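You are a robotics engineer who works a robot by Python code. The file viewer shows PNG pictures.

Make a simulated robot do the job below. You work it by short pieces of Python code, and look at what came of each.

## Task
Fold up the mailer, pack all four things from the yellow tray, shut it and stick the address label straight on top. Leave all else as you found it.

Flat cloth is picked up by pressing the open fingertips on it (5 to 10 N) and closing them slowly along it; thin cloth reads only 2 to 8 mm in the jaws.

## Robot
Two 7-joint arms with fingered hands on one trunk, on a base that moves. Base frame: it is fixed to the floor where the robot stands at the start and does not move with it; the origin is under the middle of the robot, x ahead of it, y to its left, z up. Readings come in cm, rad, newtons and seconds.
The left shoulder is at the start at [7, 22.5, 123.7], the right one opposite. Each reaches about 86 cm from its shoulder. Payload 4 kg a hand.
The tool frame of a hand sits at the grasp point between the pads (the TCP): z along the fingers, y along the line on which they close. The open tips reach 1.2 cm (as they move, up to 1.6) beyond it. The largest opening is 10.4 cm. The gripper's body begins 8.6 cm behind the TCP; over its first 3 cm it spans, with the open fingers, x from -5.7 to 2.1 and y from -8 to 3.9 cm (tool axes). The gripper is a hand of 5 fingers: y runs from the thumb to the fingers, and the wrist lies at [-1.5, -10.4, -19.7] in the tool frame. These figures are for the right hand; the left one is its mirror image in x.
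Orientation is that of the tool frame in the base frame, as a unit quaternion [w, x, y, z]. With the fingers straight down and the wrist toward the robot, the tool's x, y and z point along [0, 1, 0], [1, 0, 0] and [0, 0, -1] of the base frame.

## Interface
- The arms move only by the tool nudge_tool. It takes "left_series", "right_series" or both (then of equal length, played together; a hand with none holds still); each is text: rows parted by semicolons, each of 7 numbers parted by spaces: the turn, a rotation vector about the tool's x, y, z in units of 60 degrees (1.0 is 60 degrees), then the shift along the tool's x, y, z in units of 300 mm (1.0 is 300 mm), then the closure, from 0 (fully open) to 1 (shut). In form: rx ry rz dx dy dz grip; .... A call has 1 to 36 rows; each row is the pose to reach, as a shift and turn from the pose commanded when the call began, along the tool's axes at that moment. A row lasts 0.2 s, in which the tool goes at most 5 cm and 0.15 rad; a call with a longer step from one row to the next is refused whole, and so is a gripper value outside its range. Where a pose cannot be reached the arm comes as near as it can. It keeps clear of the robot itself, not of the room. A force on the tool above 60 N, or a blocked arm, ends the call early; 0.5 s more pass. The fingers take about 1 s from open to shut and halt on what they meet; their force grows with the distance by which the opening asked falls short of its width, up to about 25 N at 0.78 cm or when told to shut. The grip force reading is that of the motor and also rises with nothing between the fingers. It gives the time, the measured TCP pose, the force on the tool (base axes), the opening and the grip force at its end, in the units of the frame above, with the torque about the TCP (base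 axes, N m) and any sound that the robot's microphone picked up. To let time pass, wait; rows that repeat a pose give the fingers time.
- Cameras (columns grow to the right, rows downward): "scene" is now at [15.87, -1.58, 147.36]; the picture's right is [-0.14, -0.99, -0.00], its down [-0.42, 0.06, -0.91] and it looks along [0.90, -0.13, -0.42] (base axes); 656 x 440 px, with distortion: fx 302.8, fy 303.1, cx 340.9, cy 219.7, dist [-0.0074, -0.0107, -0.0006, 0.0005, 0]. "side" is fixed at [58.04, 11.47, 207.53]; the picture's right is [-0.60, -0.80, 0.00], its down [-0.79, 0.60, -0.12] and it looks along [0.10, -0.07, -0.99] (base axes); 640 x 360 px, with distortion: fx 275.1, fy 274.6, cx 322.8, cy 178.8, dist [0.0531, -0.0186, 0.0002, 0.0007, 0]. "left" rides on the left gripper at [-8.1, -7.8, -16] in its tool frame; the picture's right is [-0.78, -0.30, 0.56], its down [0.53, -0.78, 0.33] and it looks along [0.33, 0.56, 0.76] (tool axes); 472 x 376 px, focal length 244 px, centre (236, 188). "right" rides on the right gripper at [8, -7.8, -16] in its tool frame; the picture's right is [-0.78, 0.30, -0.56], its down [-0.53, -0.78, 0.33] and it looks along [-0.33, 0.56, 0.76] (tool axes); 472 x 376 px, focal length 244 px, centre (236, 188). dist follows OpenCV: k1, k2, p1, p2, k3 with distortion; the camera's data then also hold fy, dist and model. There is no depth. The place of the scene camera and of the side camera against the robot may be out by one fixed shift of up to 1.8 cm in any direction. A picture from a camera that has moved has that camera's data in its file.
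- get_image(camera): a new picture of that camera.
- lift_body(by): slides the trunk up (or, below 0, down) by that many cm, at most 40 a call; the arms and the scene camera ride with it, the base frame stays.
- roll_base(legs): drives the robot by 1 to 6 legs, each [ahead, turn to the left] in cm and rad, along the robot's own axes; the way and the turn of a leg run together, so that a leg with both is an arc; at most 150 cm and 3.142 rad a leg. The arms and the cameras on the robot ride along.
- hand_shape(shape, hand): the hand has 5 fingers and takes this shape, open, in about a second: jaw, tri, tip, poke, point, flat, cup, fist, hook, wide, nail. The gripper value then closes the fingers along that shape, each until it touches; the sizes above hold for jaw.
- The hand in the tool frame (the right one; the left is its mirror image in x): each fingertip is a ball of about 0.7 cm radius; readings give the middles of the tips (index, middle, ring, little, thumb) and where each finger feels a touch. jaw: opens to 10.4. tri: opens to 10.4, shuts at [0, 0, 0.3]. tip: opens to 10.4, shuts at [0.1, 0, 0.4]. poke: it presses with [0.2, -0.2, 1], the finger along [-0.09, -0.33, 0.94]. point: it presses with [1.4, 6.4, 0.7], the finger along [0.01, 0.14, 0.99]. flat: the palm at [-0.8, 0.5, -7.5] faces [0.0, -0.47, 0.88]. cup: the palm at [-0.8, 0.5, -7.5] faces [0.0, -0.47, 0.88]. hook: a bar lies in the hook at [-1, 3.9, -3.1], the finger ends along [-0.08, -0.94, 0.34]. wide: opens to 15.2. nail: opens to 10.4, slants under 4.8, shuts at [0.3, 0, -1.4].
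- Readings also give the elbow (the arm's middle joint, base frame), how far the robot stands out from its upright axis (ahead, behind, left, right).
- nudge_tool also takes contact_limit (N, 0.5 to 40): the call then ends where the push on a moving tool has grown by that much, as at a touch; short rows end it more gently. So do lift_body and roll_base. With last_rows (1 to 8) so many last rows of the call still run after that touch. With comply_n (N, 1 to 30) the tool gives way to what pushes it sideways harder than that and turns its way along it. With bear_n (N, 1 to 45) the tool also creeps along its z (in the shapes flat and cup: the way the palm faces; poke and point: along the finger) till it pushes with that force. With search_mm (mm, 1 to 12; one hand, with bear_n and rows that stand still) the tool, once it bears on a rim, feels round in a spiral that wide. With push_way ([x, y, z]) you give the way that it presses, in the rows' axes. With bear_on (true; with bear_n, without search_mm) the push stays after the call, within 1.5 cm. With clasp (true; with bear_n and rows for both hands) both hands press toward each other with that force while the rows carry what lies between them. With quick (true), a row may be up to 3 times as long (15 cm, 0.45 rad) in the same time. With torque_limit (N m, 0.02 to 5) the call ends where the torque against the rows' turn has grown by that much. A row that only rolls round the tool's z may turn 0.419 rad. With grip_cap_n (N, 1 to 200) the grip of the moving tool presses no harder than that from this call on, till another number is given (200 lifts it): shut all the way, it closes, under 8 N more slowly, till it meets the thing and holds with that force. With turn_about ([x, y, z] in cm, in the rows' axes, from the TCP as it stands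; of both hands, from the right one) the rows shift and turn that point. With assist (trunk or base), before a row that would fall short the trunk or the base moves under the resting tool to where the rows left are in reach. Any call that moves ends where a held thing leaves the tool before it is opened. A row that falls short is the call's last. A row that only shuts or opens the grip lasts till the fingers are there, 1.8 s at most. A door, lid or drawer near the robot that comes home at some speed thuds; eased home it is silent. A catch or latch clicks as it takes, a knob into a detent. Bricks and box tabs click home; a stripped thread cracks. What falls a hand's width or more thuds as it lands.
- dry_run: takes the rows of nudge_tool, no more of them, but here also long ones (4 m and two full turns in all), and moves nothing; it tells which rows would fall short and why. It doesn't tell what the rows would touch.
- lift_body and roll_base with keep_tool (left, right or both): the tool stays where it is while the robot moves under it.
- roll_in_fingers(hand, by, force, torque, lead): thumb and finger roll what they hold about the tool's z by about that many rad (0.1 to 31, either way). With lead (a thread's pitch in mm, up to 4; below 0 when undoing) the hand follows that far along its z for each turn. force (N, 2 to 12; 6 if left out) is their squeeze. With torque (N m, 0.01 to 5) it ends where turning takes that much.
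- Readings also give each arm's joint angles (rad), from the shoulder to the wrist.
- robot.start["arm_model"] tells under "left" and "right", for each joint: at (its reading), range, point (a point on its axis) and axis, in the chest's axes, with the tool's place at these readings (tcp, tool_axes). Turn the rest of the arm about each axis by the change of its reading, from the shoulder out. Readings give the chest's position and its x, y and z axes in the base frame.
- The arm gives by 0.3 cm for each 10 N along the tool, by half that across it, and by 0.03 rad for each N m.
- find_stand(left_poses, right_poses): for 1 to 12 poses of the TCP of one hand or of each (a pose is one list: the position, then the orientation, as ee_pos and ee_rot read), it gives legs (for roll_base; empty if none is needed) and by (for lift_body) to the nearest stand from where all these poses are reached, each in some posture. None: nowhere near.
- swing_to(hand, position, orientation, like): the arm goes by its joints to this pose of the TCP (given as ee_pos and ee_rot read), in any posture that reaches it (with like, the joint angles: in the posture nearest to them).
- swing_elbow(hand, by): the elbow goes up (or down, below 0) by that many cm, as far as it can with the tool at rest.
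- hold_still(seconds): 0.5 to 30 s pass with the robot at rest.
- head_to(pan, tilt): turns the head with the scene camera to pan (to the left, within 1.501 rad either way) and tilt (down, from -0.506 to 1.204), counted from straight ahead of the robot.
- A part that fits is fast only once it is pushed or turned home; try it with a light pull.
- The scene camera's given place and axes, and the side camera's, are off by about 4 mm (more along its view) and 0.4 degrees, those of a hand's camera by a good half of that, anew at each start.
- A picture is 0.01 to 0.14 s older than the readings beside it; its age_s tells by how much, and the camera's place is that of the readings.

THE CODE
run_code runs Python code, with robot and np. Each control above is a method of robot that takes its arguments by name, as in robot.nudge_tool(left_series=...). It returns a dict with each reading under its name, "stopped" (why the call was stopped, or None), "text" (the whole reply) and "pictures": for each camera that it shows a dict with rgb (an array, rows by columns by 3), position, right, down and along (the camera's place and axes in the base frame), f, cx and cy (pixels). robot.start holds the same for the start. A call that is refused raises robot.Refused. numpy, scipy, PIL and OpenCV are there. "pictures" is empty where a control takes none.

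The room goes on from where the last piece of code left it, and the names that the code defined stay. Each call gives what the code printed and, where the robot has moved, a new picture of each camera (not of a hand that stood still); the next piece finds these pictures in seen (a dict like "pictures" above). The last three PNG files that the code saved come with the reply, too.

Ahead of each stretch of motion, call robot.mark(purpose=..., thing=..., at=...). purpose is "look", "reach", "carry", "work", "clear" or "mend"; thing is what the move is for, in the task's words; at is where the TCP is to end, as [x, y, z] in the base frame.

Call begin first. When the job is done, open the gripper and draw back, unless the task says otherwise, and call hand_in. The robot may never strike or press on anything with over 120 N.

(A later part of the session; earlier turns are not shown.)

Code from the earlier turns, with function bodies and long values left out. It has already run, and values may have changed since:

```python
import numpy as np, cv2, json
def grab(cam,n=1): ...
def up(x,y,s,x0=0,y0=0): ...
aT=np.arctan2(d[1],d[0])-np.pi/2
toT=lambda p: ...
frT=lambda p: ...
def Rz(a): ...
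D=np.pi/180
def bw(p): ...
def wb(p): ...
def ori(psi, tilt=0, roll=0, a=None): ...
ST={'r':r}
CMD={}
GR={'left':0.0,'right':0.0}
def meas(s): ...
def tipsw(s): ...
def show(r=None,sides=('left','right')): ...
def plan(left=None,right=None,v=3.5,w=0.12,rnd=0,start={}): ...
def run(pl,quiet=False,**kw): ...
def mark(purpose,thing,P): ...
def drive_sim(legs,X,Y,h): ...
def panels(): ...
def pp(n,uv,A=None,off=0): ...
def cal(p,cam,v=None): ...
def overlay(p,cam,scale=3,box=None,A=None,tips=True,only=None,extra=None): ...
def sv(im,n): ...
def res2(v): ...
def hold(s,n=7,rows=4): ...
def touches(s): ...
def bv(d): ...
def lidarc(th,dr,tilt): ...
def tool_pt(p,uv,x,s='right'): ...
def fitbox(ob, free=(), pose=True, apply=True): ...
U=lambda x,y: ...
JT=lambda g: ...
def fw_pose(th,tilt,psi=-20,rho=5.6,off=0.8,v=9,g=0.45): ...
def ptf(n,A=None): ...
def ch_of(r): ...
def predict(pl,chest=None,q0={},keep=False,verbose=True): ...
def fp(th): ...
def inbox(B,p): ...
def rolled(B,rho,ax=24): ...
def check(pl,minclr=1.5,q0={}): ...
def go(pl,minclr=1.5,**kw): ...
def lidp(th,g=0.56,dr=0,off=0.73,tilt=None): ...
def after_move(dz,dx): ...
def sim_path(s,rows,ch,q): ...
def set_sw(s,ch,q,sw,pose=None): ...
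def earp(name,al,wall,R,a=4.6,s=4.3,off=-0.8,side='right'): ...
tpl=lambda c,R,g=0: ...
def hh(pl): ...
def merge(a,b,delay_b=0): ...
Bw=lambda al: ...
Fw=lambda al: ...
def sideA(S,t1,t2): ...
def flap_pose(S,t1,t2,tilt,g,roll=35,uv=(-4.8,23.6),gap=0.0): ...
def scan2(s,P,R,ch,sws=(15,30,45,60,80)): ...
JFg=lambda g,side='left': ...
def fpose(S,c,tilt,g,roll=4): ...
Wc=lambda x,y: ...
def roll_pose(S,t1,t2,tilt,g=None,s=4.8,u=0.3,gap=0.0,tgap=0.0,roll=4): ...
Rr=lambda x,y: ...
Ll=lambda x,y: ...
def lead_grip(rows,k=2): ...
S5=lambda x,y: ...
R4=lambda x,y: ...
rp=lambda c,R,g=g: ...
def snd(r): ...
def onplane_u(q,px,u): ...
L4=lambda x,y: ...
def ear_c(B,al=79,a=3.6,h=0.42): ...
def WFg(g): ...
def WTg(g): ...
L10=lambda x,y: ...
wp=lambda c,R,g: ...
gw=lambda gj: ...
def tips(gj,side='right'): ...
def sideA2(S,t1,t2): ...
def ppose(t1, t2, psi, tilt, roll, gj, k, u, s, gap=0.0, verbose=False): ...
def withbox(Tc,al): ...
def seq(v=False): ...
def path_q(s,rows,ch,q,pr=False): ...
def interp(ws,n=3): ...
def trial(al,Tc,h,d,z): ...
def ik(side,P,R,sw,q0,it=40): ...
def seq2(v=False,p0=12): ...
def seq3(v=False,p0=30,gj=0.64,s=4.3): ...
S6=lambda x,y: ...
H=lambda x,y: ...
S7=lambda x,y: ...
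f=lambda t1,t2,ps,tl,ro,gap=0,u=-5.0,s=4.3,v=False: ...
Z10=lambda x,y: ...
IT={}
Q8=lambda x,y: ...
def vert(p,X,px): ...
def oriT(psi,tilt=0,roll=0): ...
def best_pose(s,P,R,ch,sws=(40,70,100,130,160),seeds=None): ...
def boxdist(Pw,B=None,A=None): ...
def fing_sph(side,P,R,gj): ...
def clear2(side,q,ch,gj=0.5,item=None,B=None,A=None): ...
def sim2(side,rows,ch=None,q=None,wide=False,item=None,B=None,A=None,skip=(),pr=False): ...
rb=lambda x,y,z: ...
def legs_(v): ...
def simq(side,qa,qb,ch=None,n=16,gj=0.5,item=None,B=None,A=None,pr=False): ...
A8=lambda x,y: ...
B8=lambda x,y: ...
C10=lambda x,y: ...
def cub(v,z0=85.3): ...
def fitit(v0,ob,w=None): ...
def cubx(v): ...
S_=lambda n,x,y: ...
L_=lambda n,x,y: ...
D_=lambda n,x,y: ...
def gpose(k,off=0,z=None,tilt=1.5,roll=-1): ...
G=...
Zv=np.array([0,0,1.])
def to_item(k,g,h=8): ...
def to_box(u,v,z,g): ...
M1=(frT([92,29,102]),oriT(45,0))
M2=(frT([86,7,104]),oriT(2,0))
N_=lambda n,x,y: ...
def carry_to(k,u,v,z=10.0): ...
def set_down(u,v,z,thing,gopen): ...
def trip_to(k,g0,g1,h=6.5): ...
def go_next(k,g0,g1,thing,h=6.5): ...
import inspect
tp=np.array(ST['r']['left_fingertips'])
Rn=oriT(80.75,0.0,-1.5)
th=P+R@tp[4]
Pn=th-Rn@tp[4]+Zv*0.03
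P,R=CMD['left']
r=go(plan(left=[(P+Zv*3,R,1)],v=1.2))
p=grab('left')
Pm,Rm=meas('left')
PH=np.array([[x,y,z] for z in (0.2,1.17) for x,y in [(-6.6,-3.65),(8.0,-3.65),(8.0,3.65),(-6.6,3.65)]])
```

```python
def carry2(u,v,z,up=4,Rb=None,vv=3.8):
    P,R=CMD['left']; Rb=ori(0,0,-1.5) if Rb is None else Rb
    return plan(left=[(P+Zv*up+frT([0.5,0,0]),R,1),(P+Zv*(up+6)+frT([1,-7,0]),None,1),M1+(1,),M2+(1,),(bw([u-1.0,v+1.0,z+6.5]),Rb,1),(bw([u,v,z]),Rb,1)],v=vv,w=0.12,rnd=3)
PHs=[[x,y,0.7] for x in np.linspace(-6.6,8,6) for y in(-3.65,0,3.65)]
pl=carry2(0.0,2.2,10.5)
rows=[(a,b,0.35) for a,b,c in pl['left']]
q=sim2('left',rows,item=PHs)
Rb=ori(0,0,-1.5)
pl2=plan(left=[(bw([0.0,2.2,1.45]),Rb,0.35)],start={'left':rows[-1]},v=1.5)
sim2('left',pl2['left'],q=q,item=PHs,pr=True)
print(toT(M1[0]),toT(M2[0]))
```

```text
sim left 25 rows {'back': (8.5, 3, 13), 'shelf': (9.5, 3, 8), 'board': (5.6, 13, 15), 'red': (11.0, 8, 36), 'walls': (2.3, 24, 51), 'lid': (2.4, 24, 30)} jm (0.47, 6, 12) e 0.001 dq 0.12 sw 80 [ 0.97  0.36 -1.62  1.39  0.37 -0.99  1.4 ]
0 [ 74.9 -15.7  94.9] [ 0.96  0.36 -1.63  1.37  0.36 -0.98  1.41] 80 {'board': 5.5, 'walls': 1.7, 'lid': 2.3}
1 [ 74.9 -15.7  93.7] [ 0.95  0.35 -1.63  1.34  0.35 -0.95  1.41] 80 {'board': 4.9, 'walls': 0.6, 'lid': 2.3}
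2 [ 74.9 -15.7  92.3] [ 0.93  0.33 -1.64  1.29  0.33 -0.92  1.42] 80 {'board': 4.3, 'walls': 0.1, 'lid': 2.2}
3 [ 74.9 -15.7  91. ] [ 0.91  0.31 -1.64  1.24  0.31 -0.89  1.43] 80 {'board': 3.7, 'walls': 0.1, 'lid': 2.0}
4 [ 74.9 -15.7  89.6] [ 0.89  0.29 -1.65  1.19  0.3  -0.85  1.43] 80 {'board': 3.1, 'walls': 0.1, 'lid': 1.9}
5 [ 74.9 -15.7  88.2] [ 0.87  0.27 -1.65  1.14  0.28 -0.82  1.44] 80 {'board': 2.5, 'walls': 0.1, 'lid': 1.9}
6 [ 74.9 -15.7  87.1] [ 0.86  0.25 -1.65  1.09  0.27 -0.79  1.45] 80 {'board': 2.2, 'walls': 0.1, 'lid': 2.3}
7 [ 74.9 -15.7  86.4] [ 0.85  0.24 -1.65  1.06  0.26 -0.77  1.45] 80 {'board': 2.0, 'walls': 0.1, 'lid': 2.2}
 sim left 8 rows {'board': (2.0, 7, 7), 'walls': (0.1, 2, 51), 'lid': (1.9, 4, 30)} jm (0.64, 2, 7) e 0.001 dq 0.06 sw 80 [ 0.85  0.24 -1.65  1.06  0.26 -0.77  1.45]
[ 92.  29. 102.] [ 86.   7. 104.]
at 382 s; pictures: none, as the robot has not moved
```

```python
r=go(pl); snd(r); print(touches('left'))
p=grab('left',3); ps=grab('scene',3)
Pm,Rm=meas('left')
PH=np.array([[x,y,z] for z in (0.2,1.17) for x,y in [(-6.5,-3.55),(8.1,-3.55),(8.1,3.75),(-6.5,3.75)]])
sv(overlay(p,'left',2.5,only=['base','F','B','oL','iL','oR','iR','lid','dL','dR'],extra=[Pm+PH[:4]@Rm.T]),'a.png')
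sv(overlay(ps,'scene',8,(295,145,445,290),only=['F','B','oL','iL','oR','iR','lid','dL','dR'],extra=[Pm+PH[:4]@Rm.T]),'b.png')
print(toT(ST['r']['left_elbow']) if 'left_elbow' in ST['r'] else [k for k in ST['r']])
```

```text
pred left 25 rows clr (5.6, 'board', 13) jm (0.47, 6, 12) ikerr 0.001 sw 80
 dry: every row is in reach
t 388.0 stopped: None chest z 144.28
   left_touch : [[-0.62, 3.99, 0.39], [0.98, 3.82, 0.29], [2.66, 3.78, 0.09], None, [-0.11, -3.61, 0.38]]
   left joints allow a turn about the tool's z of : [0.698, -1.571]
  left box [-0.27  2.15 10.6 ] err [-0.27 -0.05  0.1 ] rot 0.003 F [ 0.24  0.66 -0.6 ] w 7.15 gf 19.9 sw 80 clr 5.9 board q [ 0.97  0.37 -1.62  1.41  0.37 -1.    1.4 ]
  right box [ -5.95 -34.65  26.82] err [ 0.07 -0.04 -0.18] rot 0.005 F [-0.4   0.14 -0.3 ] w 7.49 gf 0.0 sw 64 clr 21.3 wall q [-0.33  0.86 -0.12  2.18 -0.25 -0.62  1.06]
   sound: []
[([-0.62, 3.99, 0.39], [3.71, 1.5, 10.23]), ([0.98, 3.82, 0.29], [3.55, 3.11, 10.28]), ([2.66, 3.78, 0.09], [3.51, 4.79, 10.44]), None, ([-0.11, -3.61, 0.38], [-3.88, 2.04, 10.22])]
[ 75.07  21.59 126.24]
at 388 s; pictures: scene, left, side, a.png, b.png
```

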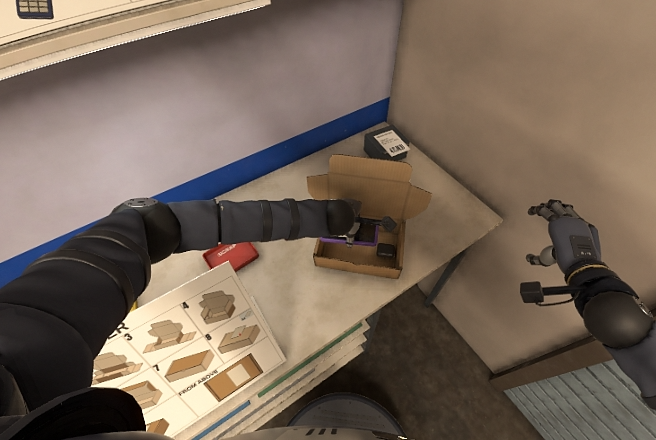

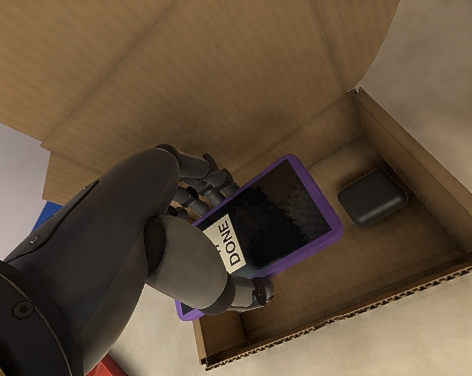

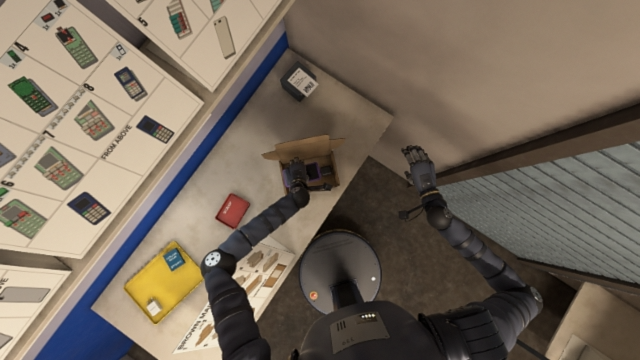

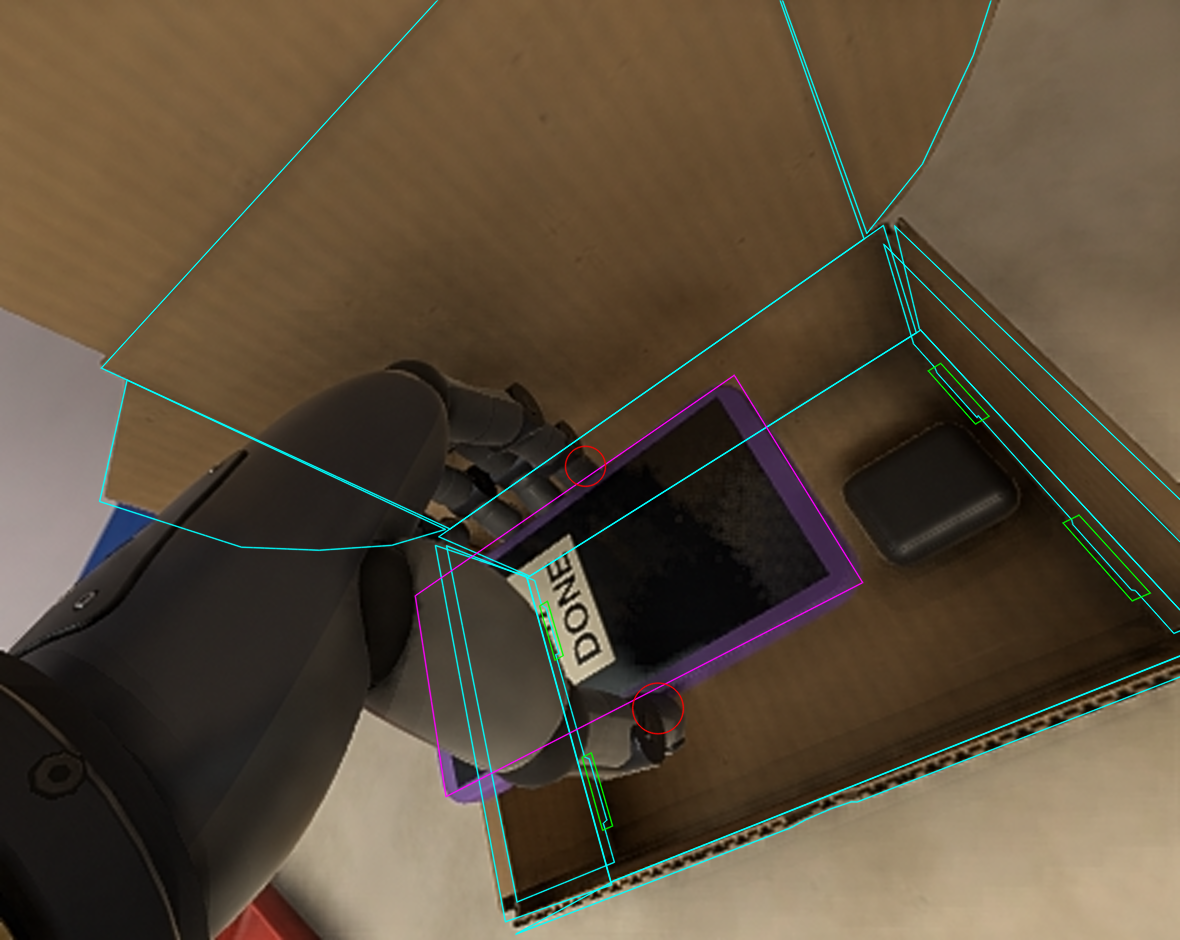

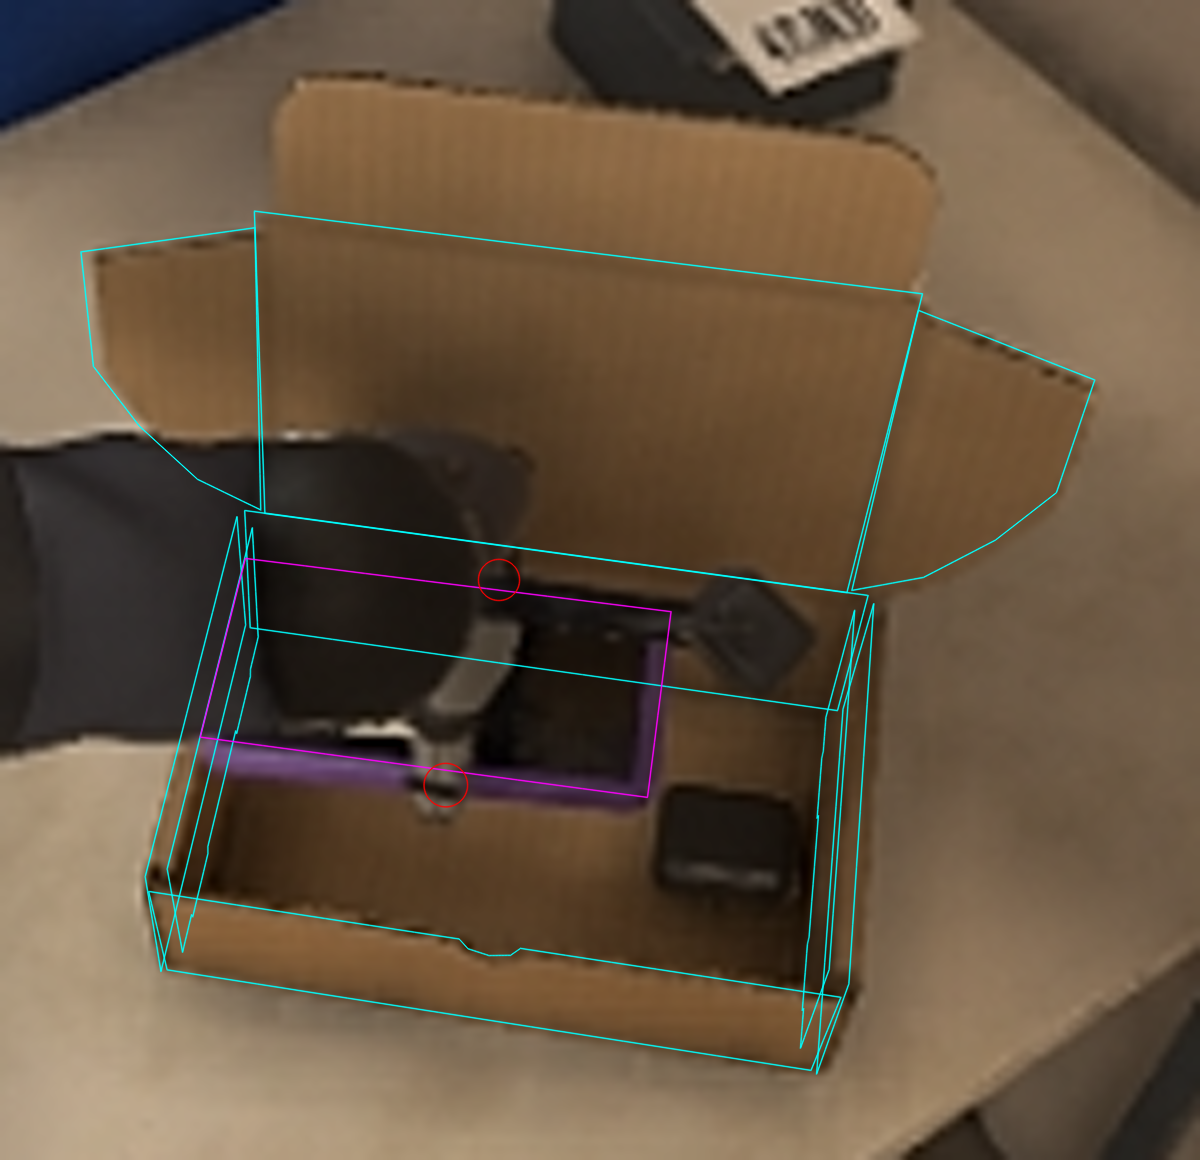

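```python
print(IT)
q=cal(p,'left'); qs=cal(ps,'scene')
def H(x,y): return up(x,y,2.5,0,0) if False else np.array([(x+0.5)/2.5-0.5,(y+0.5)/2.5-0.5])
k=[k for k in IT if 'ear' in k or 'bud' in k][0]
L,W,Hh=IT[k][3:]
def eb(u,v,a=0):
    c=np.array([[x,y,0] for x,y in[(-W/2,-L/2),(W/2,-L/2),(W/2,L/2),(-W/2,L/2)]])@Rz(a*D).T+[u,v,0]
    return [bw(c+[0,0,0.3+Hh/2])]
ph=np.array([[x,y,0.3+0.5] for x,y in[(-3.65,-4.55),(3.65,-4.55),(3.65,10.05),(-3.65,10.05)]])
sv(overlay(p,'left',7,(300,130,472,270),only=['base','iR'],extra=eb(0.6,-7.45)+[bw(ph)]),'a.png')
sv(overlay(ps,'scene',16,(365,225,415,275),only=['base','iR'],extra=eb(0.6,-7.45)+[bw(ph)]),'b.png')
sv(overlay(p,'left',7,(150,250,300,376),only=['base','iL','oL','sL'],extra=[Pm+PH[:4]@Rm.T,Pm+PH[4:]@Rm.T]),'c.png')
```

```text
{'phone': array([96.62, 54.02, -9.25, 14.64,  7.27,  0.97]), 'teal': array([100.13,  44.  , -22.75,   7.52,   6.02,   1.16]), 'buds': array([ 90.9 ,  45.65, -23.  ,   4.8 ,   4.  ,   1.8 ]), 'charger': array([ 94.83,  62.82, -13.39,   4.65,   3.43,   2.08]), 'tray': array([[104.84,  37.91],
       [110.23,  64.29],
       [ 90.32,  68.46],
       [ 84.55,  42.14]])}
at 388 s; pictures: a.png, b.png, c.png
```

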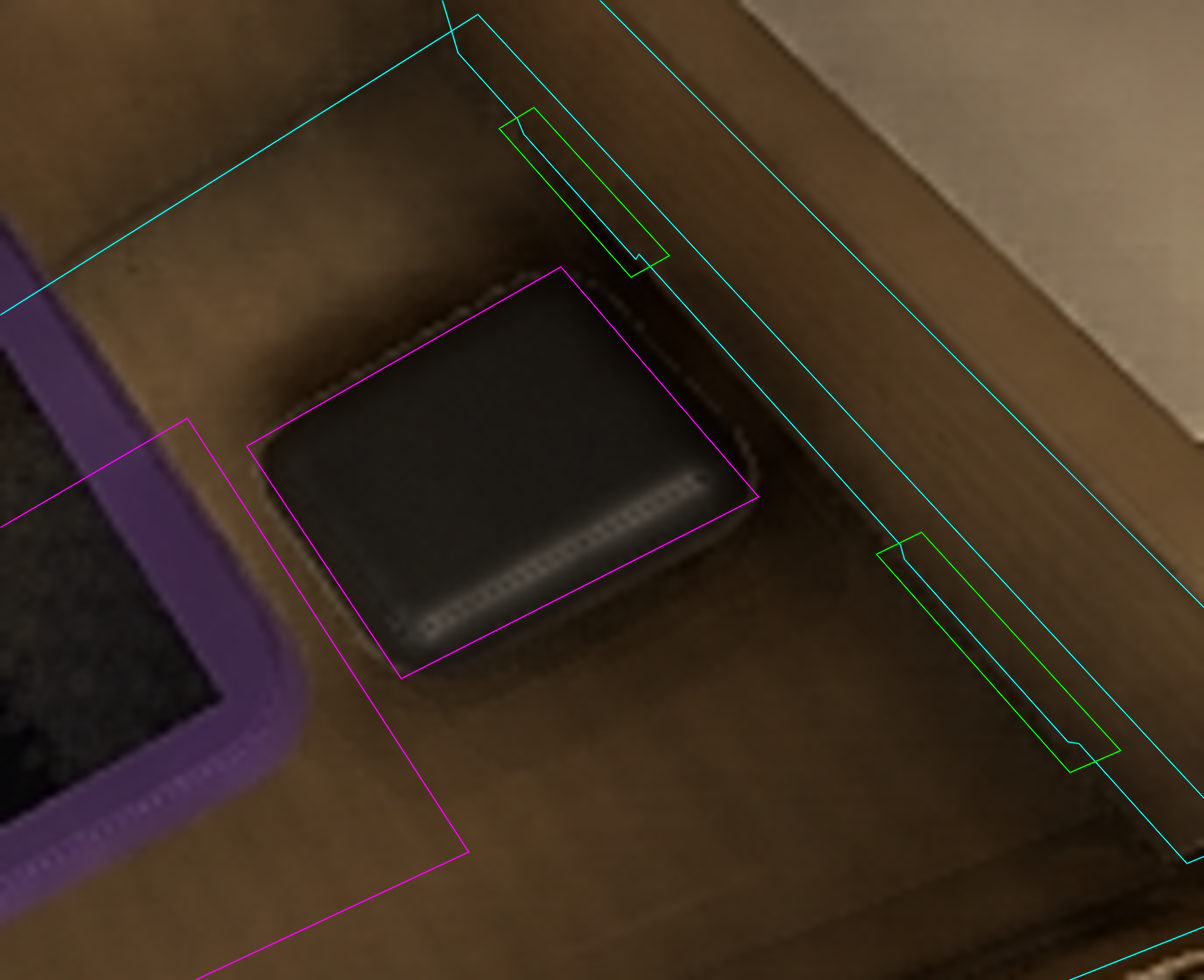

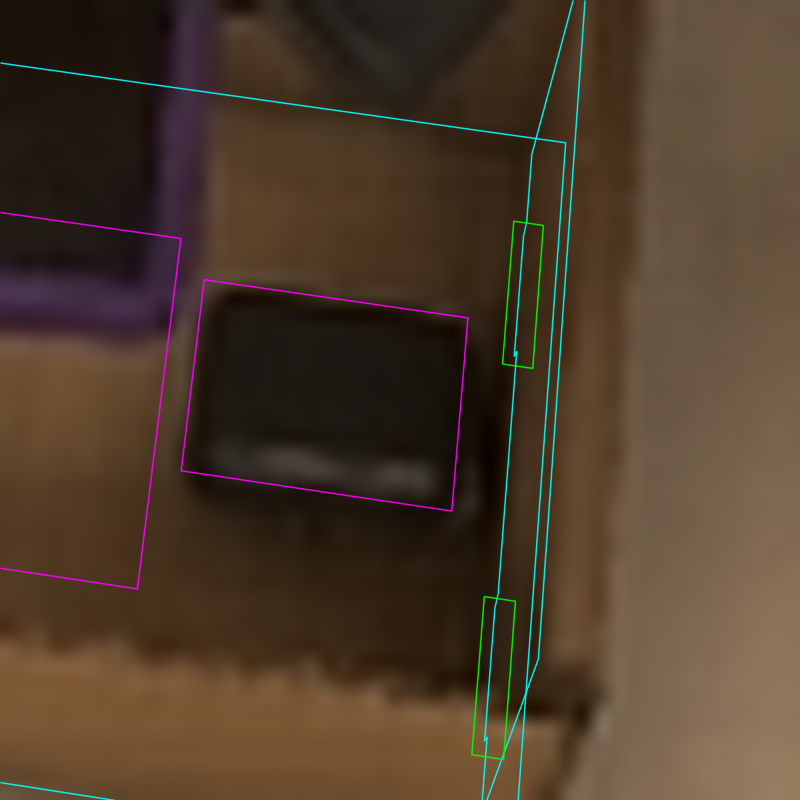

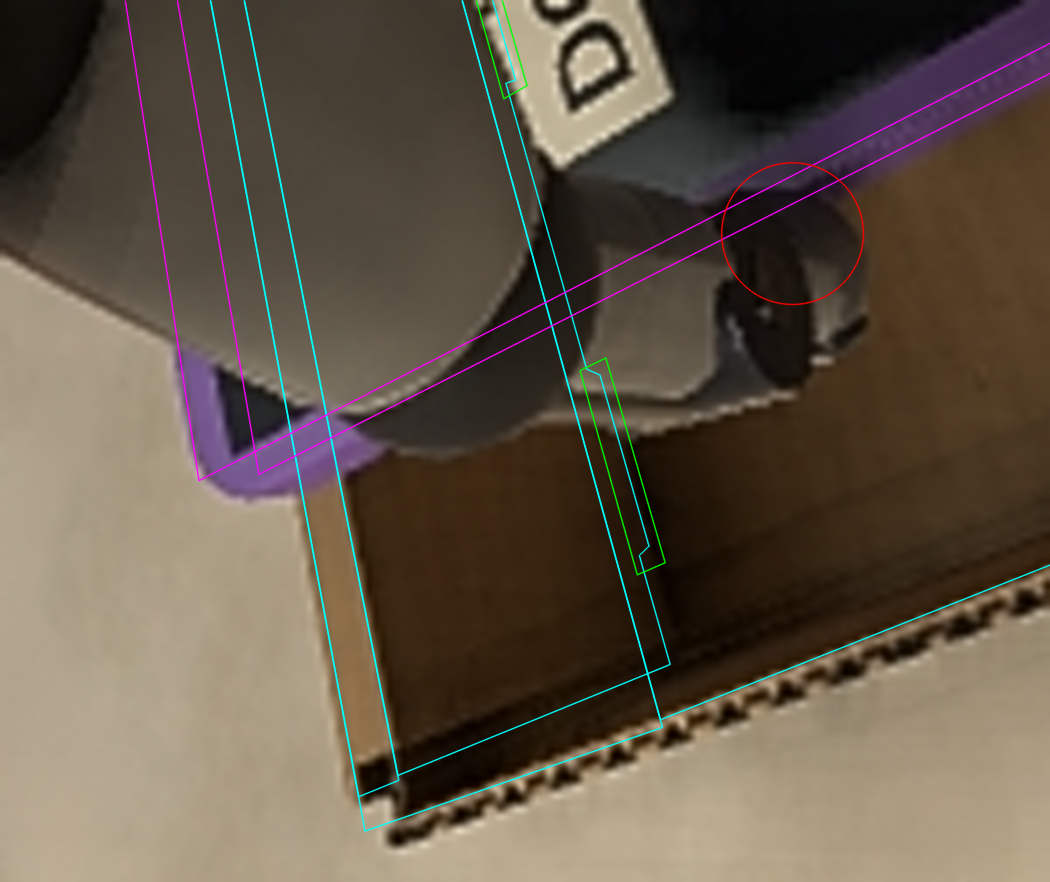

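```python
def set_down2(u,v,z,thing,Rb,above=1.0,lim=4):
    P=bw([u,v,z]); P0=CMD['left'][0]
    pl=plan(left=[(bw([u,v,wb(P0)[2]-2.2]),Rb,1),(P+Zv*above,Rb,1)],v=1.8,rnd=1)
    mark('carry',thing,P); r=go(pl)
    if r['stopped']: return r
    r=go(plan(left=[(P-Zv*0.35,Rb,1)],v=0.3),contact_limit=lim); snd(r); return r
Rb=ori(0,0,-1.5)
r=set_down2(0.5,1.92,1.42,'phone',Rb)
print(touches('left'))
p=grab('left',2); sv(overlay(p,'left',2.5,only=['base','F','B','oL','iL','oR','iR']),'a.png')
```

```text
pred left 6 rows clr (2.6, 'board', 5) jm (0.64, 2, 5) ikerr 0.001 sw 80
 dry: every row is in reach
t 389.7 stopped: None chest z 144.31
   left_touch : [[-0.58, 3.9, 0.36], [1.04, 3.8, 0.39], [2.71, 3.82, 0.16], None, [0.0, -3.65, 0.44]]
   left joints allow a turn about the tool's z of : [0.873, -1.047]
  left box [0.18 1.81 2.52] err [-0.32 -0.11  0.1 ] rot 0.003 F [-0.76 -0.03 -1.7 ] w 7.16 gf 19.9 sw 79 clr 2.4 board q [ 0.85  0.24 -1.64  1.09  0.27 -0.8   1.43]
  right box [ -5.96 -34.64  26.82] err [ 0.07 -0.03 -0.18] rot 0.005 F [ 0.39 -0.37  0.1 ] w 7.49 gf 0.0 sw 64 clr 21.4 wall q [-0.33  0.85 -0.12  2.18 -0.25 -0.62  1.06]
 pred left 6 rows clr (2.2, 'board', 5) jm (0.61, 2, 4) ikerr 0.000 sw 79
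 dry: every row is in reach
t 391.4 stopped: stopped in row 6 (left hand): the force on the tool changed by as much as was asked; the commanded pose now lies on the row's line, as far along as the tool got chest z 144.31
   left_touch : [[-0.59, 3.73, 0.39], [1.05, 3.84, 0.33], [2.74, 3.8, 0.12], None, [0.04, -3.62, 0.37]]
   left joints allow a turn about the tool's z of : [0.873, -1.047]
   stopped in row 6 (left hand) : the force on the tool changed by as much as was asked; the commanded pose now lies on the row's line, as far along as the tool got
  left box [0.32 1.78 1.65] err [0.07 0.02 0.15] rot 0.000 F [ 0.23  0.44 -1.4 ] w 7.16 gf 20.0 sw 79 clr 2.2 board q [ 0.84  0.22 -1.63  1.04  0.26 -0.77  1.43]
  right box [ -5.95 -34.65  26.81] err [ 0.07 -0.04 -0.19] rot 0.005 F [ 0.94  0.11 -0.4 ] w 7.49 gf 0.1 sw 64 clr 21.4 wall q [-0.33  0.85 -0.12  2.18 -0.25 -0.62  1.06]
   sound: []
[([-0.59, 3.73, 0.39], [4.05, 1.18, 1.28]), ([1.05, 3.84, 0.33], [4.16, 2.82, 1.3]), ([2.74, 3.8, 0.12], [4.12, 4.51, 1.48]), None, ([0.04, -3.62, 0.37], [-3.3, 1.82, 1.27])]
at 391 s; pictures: scene, left, side, a.png
```

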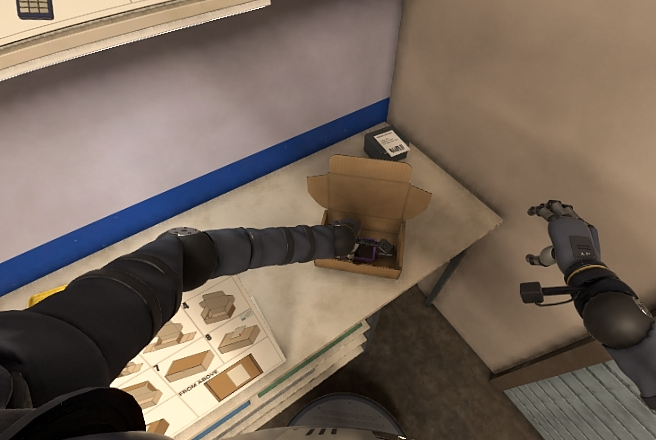

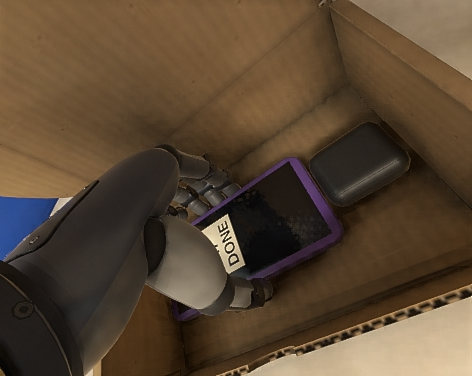

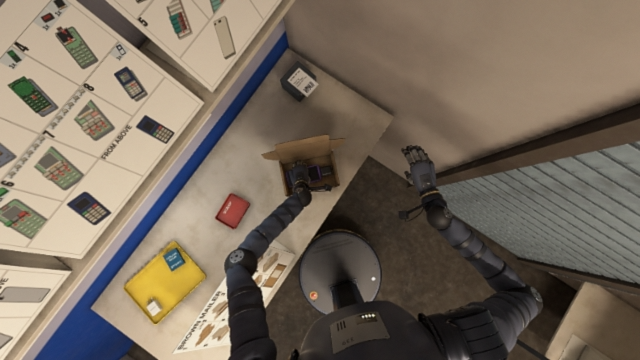

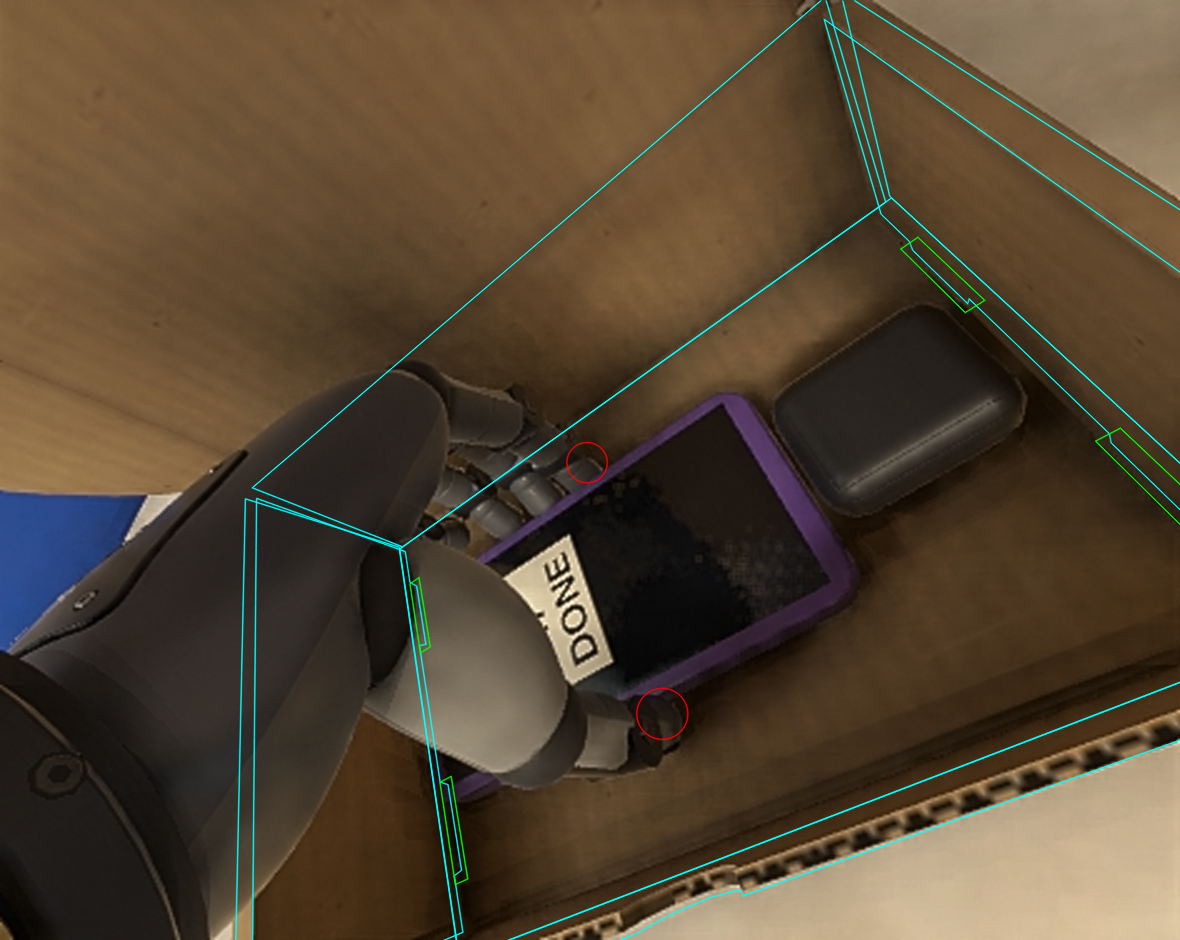

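```python
G['charger']=gpose('charger',0.7,86.75,0.0,-1.5)
GR['left']=0.2
pl=trip_to('charger',0.2,0.48,6.0)
q=sim2('left',pl['left'],pr=True)
pl2=plan(left=[G['charger']+(0.48,)],start={'left':pl['left'][-1]},v=1.5)
sim2('left',pl2['left'],q=q,pr=True)
GR['left']=1
```

```text
0 [ 74.8 -16.2  88.4] [ 0.87  0.25 -1.63  1.12  0.28 -0.82  1.42] 79 {'board': 2.7, 'walls': 0.7, 'lid': 1.2}
1 [ 74.8 -16.1  91.9] [ 0.91  0.31 -1.62  1.26  0.32 -0.91  1.4 ] 79 {'board': 4.2, 'walls': 1.3, 'lid': 1.4}
2 [ 74.9 -15.5  96.1] [ 0.97  0.38 -1.6   1.41  0.37 -1.01  1.38] 79 {'board': 5.9, 'walls': 3.7, 'lid': 2.1}
3 [ 75.3 -14.  100. ] [ 1.01  0.46 -1.58  1.56  0.41 -1.09  1.37] 80 {'board': 7.8, 'walls': 7.1, 'lid': 3.2}
4 [ 76.4 -11.5 102.1] [ 1.03  0.54 -1.56  1.67  0.42 -1.17  1.42] 81 {'lid': 4.4}
5 [ 78.   -8.3 102.5] [ 1.01  0.61 -1.54  1.74  0.4  -1.25  1.5 ] 81 {'lid': 5.6}
6 [ 79.7  -5.1 102.8] [ 0.99  0.67 -1.52  1.79  0.4  -1.32  1.59] 81 {'lid': 6.8}
7 [ 81.4  -1.9 103.1] [ 0.97  0.74 -1.5   1.83  0.4  -1.38  1.67] 82 {}
8 [ 83.    1.3 103.4] [ 0.96  0.8  -1.48  1.86  0.41 -1.43  1.74] 83 {'board': 8.0}
9 [ 84.7   4.5 103.8] [ 0.94  0.86 -1.45  1.89  0.43 -1.48  1.81] 84 {'board': 6.9}
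10 [ 86.1   7.8 103.9] [ 0.92  0.93 -1.43  1.9   0.45 -1.51  1.88] 86 {'board': 6.1}
11 [ 87.2  11.5 103.6] [ 0.89  0.99 -1.41  1.91  0.46 -1.53  1.96] 88 {'board': 5.6}
12 [ 88.2  15.2 103.3] [ 0.86  1.06 -1.4   1.92  0.49 -1.54  2.03] 90 {'board': 5.9}
13 [ 89.3  19.  102.9] [ 0.83  1.12 -1.38  1.91  0.52 -1.54  2.11] 93 {'board': 6.7}
14 [ 90.3  22.7 102.6] [ 0.8   1.18 -1.37  1.89  0.56 -1.53  2.17] 96 {'board': 7.6}
15 [ 91.3  26.4 102.2] [ 0.78  1.24 -1.35  1.86  0.61 -1.51  2.23] 99 {}
16 [ 92.1  30.2 101.8] [ 0.75  1.3  -1.35  1.83  0.65 -1.47  2.29] 103 {}
17 [ 92.5  34.4 101.2] [ 0.71  1.36 -1.35  1.8   0.68 -1.41  2.32] 108 {}
18 [ 92.8  38.5 100.6] [ 0.67  1.42 -1.37  1.76  0.71 -1.33  2.36] 113 {}
19 [ 93.2  42.6 100. ] [ 0.64  1.47 -1.38  1.71  0.75 -1.26  2.38] 118 {}
20 [93.6 46.7 99.4] [ 0.61  1.5  -1.4   1.64  0.8  -1.18  2.4 ] 123 {}
21 [93.9 50.9 98.8] [ 0.58  1.53 -1.42  1.55  0.85 -1.1   2.4 ] 128 {}
22 [94.3 55.  98.1] [ 0.55  1.53 -1.44  1.44  0.92 -1.02  2.38] 133 {}
23 [94.8 58.8 96.5] [ 0.52  1.5  -1.47  1.3   0.99 -0.92  2.34] 137 {}
24 [95.2 61.3 94.1] [ 0.48  1.44 -1.5   1.14  1.04 -0.82  2.29] 142 {}
25 [95.5 62.7 92.8] [ 0.46  1.39 -1.51  1.05  1.08 -0.77  2.25] 144 {}
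 sim left 26 rows {'back': (11.8, 25, 13), 'shelf': (11.1, 22, 8), 'board': (2.7, 0, 7), 'red': (11.6, 14, 25), 'walls': (0.7, 0, 30), 'lid': (1.2, 0, 30)} jm (0.47, 6, 13) e 0.000 dq 0.16 sw 144 [ 0.46  1.39 -1.51  1.05  1.08 -0.77  2.25]
0 [95.5 62.7 92.2] [ 0.45  1.37 -1.52  1.02  1.09 -0.76  2.24] 144 {}
1 [95.5 62.7 91.1] [ 0.44  1.34 -1.52  0.98  1.09 -0.74  2.24] 145 {}
2 [95.5 62.7 89.8] [ 0.43  1.3  -1.52  0.92  1.11 -0.72  2.23] 145 {'board': 7.7}
3 [95.5 62.7 88.4] [ 0.42  1.25 -1.53  0.86  1.12 -0.7   2.21] 146 {'board': 6.9}
4 [95.5 62.7 87.3] [ 0.41  1.21 -1.52  0.79  1.14 -0.69  2.19] 146 {'board': 6.3}
5 [95.5 62.7 86.8] [ 0.41  1.18 -1.52  0.76  1.15 -0.68  2.17] 146 {'board': 6.0}
 sim left 6 rows {'back': (11.8, 0, 13), 'board': (6.0, 5, 9)} jm (0.72, 4, 5) e 0.001 dq 0.06 sw 146 [ 0.41  1.18 -1.52  0.76  1.15 -0.68  2.17]
at 391 s; pictures: none, as the robot has not moved
```

```python
r=go_next('charger',0.2,0.48,'charger',6.0)
p=grab('left',2); ps=grab('scene',2)
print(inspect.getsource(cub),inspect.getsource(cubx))
sv(overlay(p,'left',2.5,only=[],extra=cubx(IT['charger'])+cubx(IT['teal'])),'a.png')
sv(overlay(ps,'scene',8,(295,145,445,290),only=['F','B','oL','iL','oR','iR','lid','dL','dR']),'b.png')
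```

```text
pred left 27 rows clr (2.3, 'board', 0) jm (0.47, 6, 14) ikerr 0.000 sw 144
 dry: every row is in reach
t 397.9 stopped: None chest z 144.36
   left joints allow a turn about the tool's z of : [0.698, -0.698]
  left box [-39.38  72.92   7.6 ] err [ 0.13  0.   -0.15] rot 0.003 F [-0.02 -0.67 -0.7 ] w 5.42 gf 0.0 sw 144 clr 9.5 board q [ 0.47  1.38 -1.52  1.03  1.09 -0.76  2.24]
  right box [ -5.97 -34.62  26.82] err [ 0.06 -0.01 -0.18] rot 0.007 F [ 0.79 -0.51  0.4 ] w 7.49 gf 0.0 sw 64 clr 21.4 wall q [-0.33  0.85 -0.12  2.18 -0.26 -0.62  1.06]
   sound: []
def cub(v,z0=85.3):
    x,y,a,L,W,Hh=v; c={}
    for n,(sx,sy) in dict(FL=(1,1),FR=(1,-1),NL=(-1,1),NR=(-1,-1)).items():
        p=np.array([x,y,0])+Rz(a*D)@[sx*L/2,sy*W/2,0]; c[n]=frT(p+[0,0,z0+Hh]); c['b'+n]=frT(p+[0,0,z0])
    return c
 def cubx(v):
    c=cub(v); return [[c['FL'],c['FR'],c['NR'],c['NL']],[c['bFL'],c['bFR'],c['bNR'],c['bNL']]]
at 398 s; pictures: scene, left, side, a.png, b.png
```

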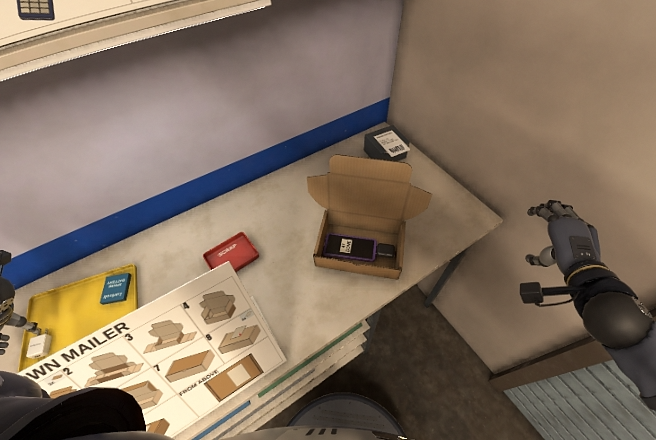

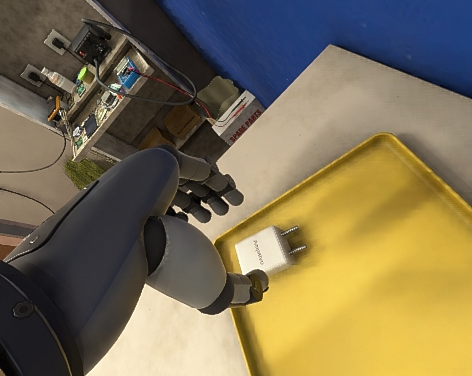

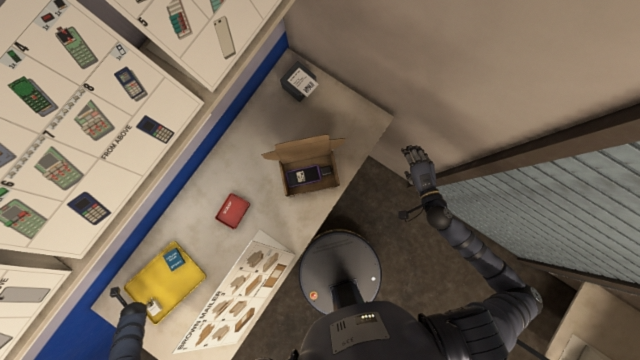

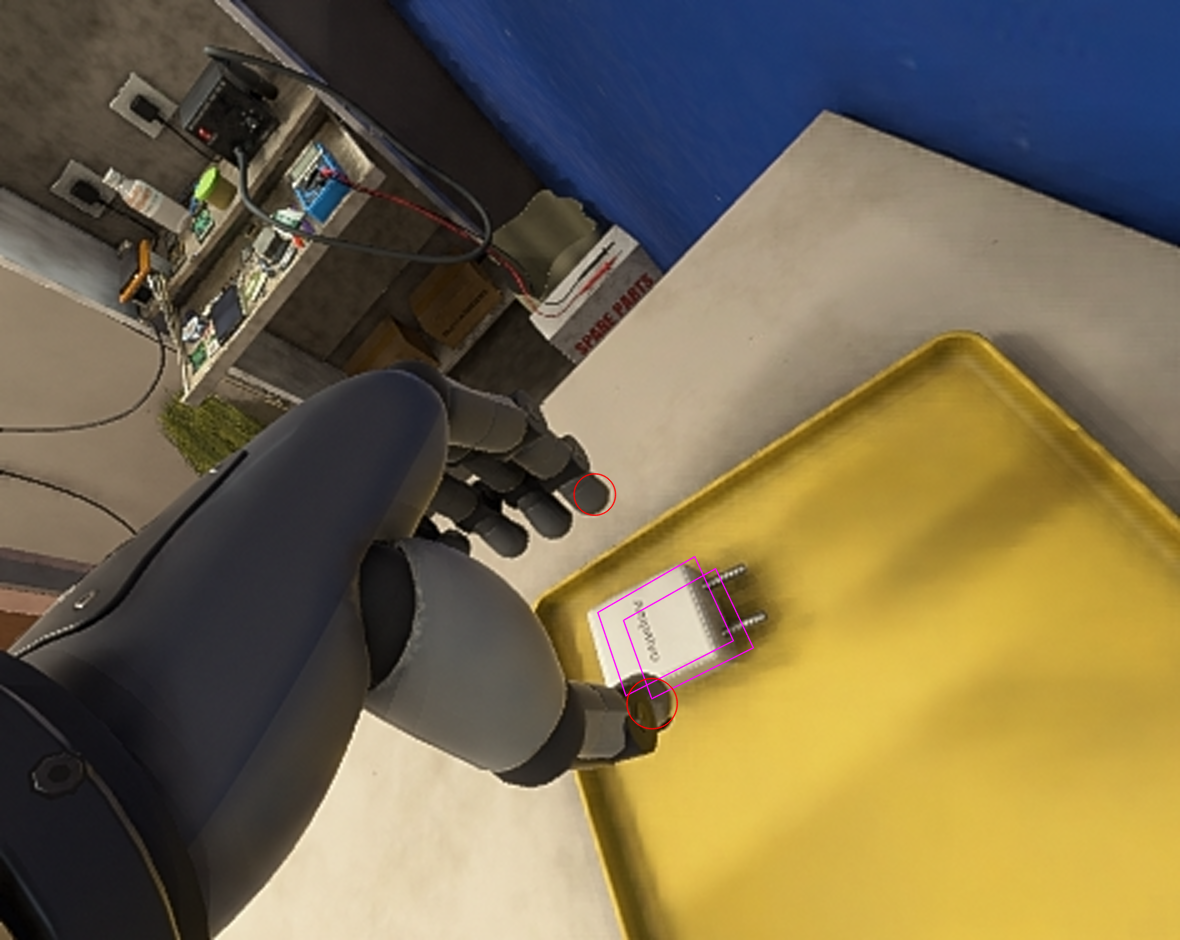

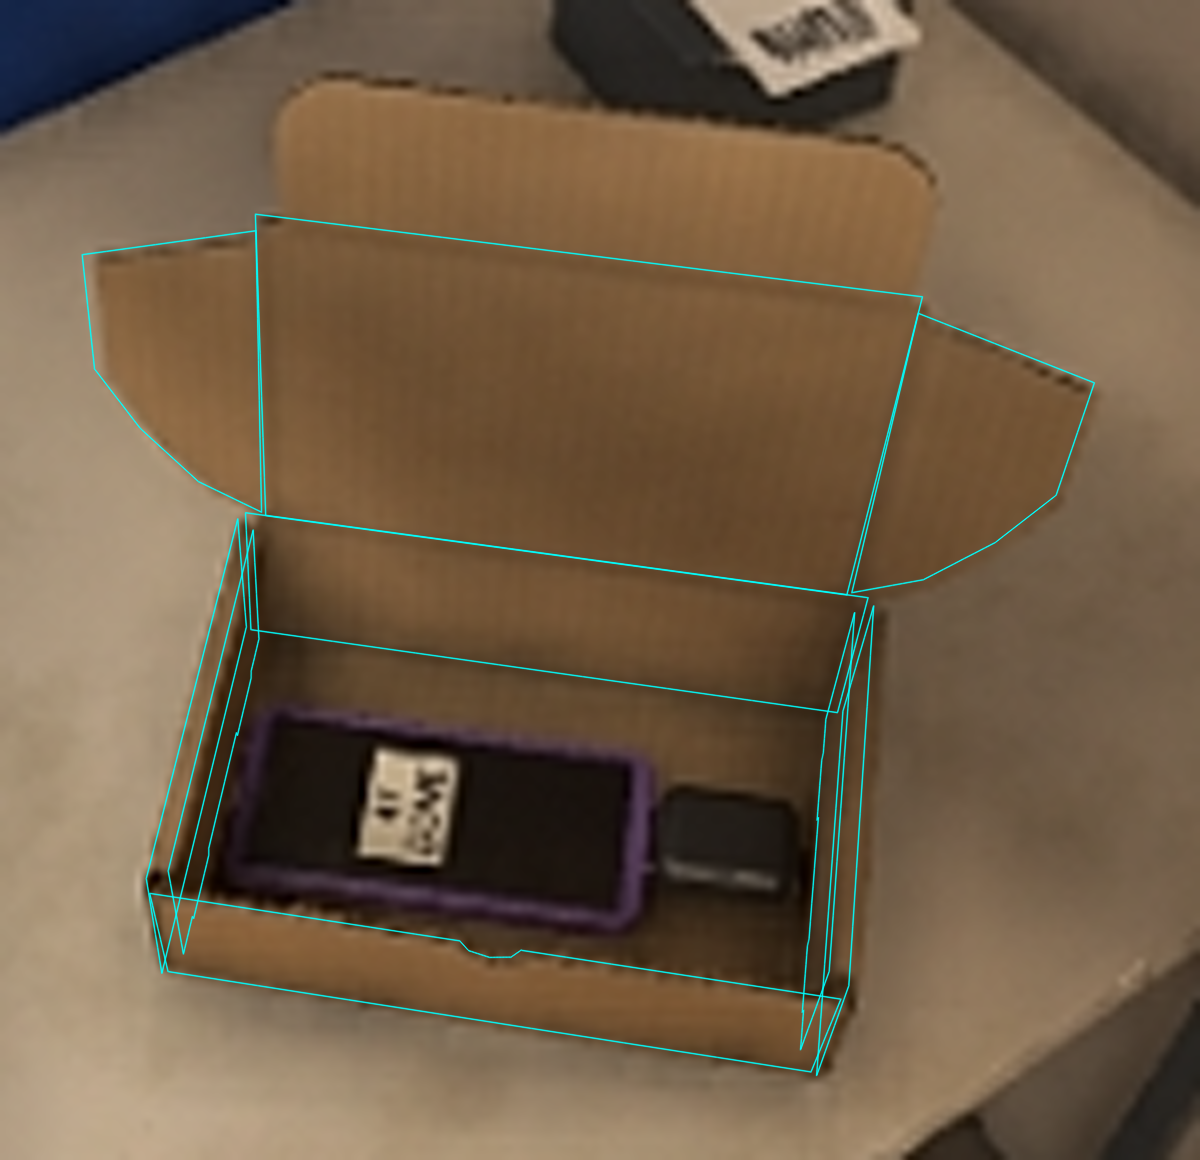

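```python
G['charger']=gpose('charger',0.25,86.8,0.0,-1.5)
P,R=G['charger']; mark('reach','charger',P)
pl=plan(left=[(P+Zv*2.5,R,0.48),(P,R,0.48)],v=1.4,rnd=1)
r=go(pl); print(touches('left'))
if not r['stopped'] and abs(r['left_contact_force'][2])<4:
    r=run({'left':[(P,R,1.0)]},grip_cap_n=12); print(touches('left'))
```

```text
pred left 6 rows clr (5.8, 'board', 5) jm (0.75, 4, 5) ikerr 0.001 sw 147
 dry: every row is in reach
t 399.6 stopped: None chest z 144.36
   left_touch : [None, [1.15, 4.55, 0.16], None, None, None]
   left joints allow a turn about the tool's z of : [0.698, -0.349]
  left box [-39.67  72.79   1.7 ] err [ 0.23  0.1  -0.1 ] rot 0.004 F [ 1.11 -0.48  2.2 ] w 5.39 gf 0.1 sw 146 clr 5.8 board q [ 0.4   1.19 -1.52  0.77  1.14 -0.68  2.19]
  right box [ -5.98 -34.68  26.82] err [ 0.04 -0.07 -0.18] rot 0.005 F [-0.44  0.23 -0.3 ] w 7.49 gf 0.0 sw 64 clr 21.4 wall q [-0.33  0.85 -0.12  2.18 -0.26 -0.62  1.06]
[None, ([1.15, 4.55, 0.16], [-42.96, 76.13, 1.52]), None, None, None]
t 401.1 stopped: None chest z 144.36
   left_mean force : [0.15, 0.12, 0.37]
   left_touch : [[-0.56, 1.82, 0.41], [1.15, 1.69, 0.5], [2.75, 1.59, 0.14], None, [-0.07, -1.98, 0.31]]
   right_mean force : [0.11, 0.03, 0.05]
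   left joints allow a turn about the tool's z of : [0.698, -0.349]
  left box [-39.79  72.91   1.6 ] err [ 0.1   0.23 -0.2 ] rot 0.003 F [0.68 0.43 0.1 ] w 3.31 gf 12.0 sw 146 clr 5.8 board q [ 0.4   1.19 -1.52  0.77  1.14 -0.67  2.19]
  right box [ -5.97 -34.62  26.84] err [ 0.05 -0.01 -0.16] rot 0.007 F [0.14 0.18 0.  ] w 7.49 gf 0.1 sw 64 clr 21.4 wall q [-0.33  0.85 -0.12  2.18 -0.26 -0.62  1.06]
[([-0.56, 1.82, 0.41], [-40.22, 74.77, 1.2]), ([1.15, 1.69, 0.5], [-41.63, 73.8, 1.07]), ([2.75, 1.59, 0.14], [-42.97, 72.9, 1.39]), None, ([-0.07, -1.98, 0.31], [-38.73, 71.24, 1.29])]
at 401 s; pictures: scene, left, side
```

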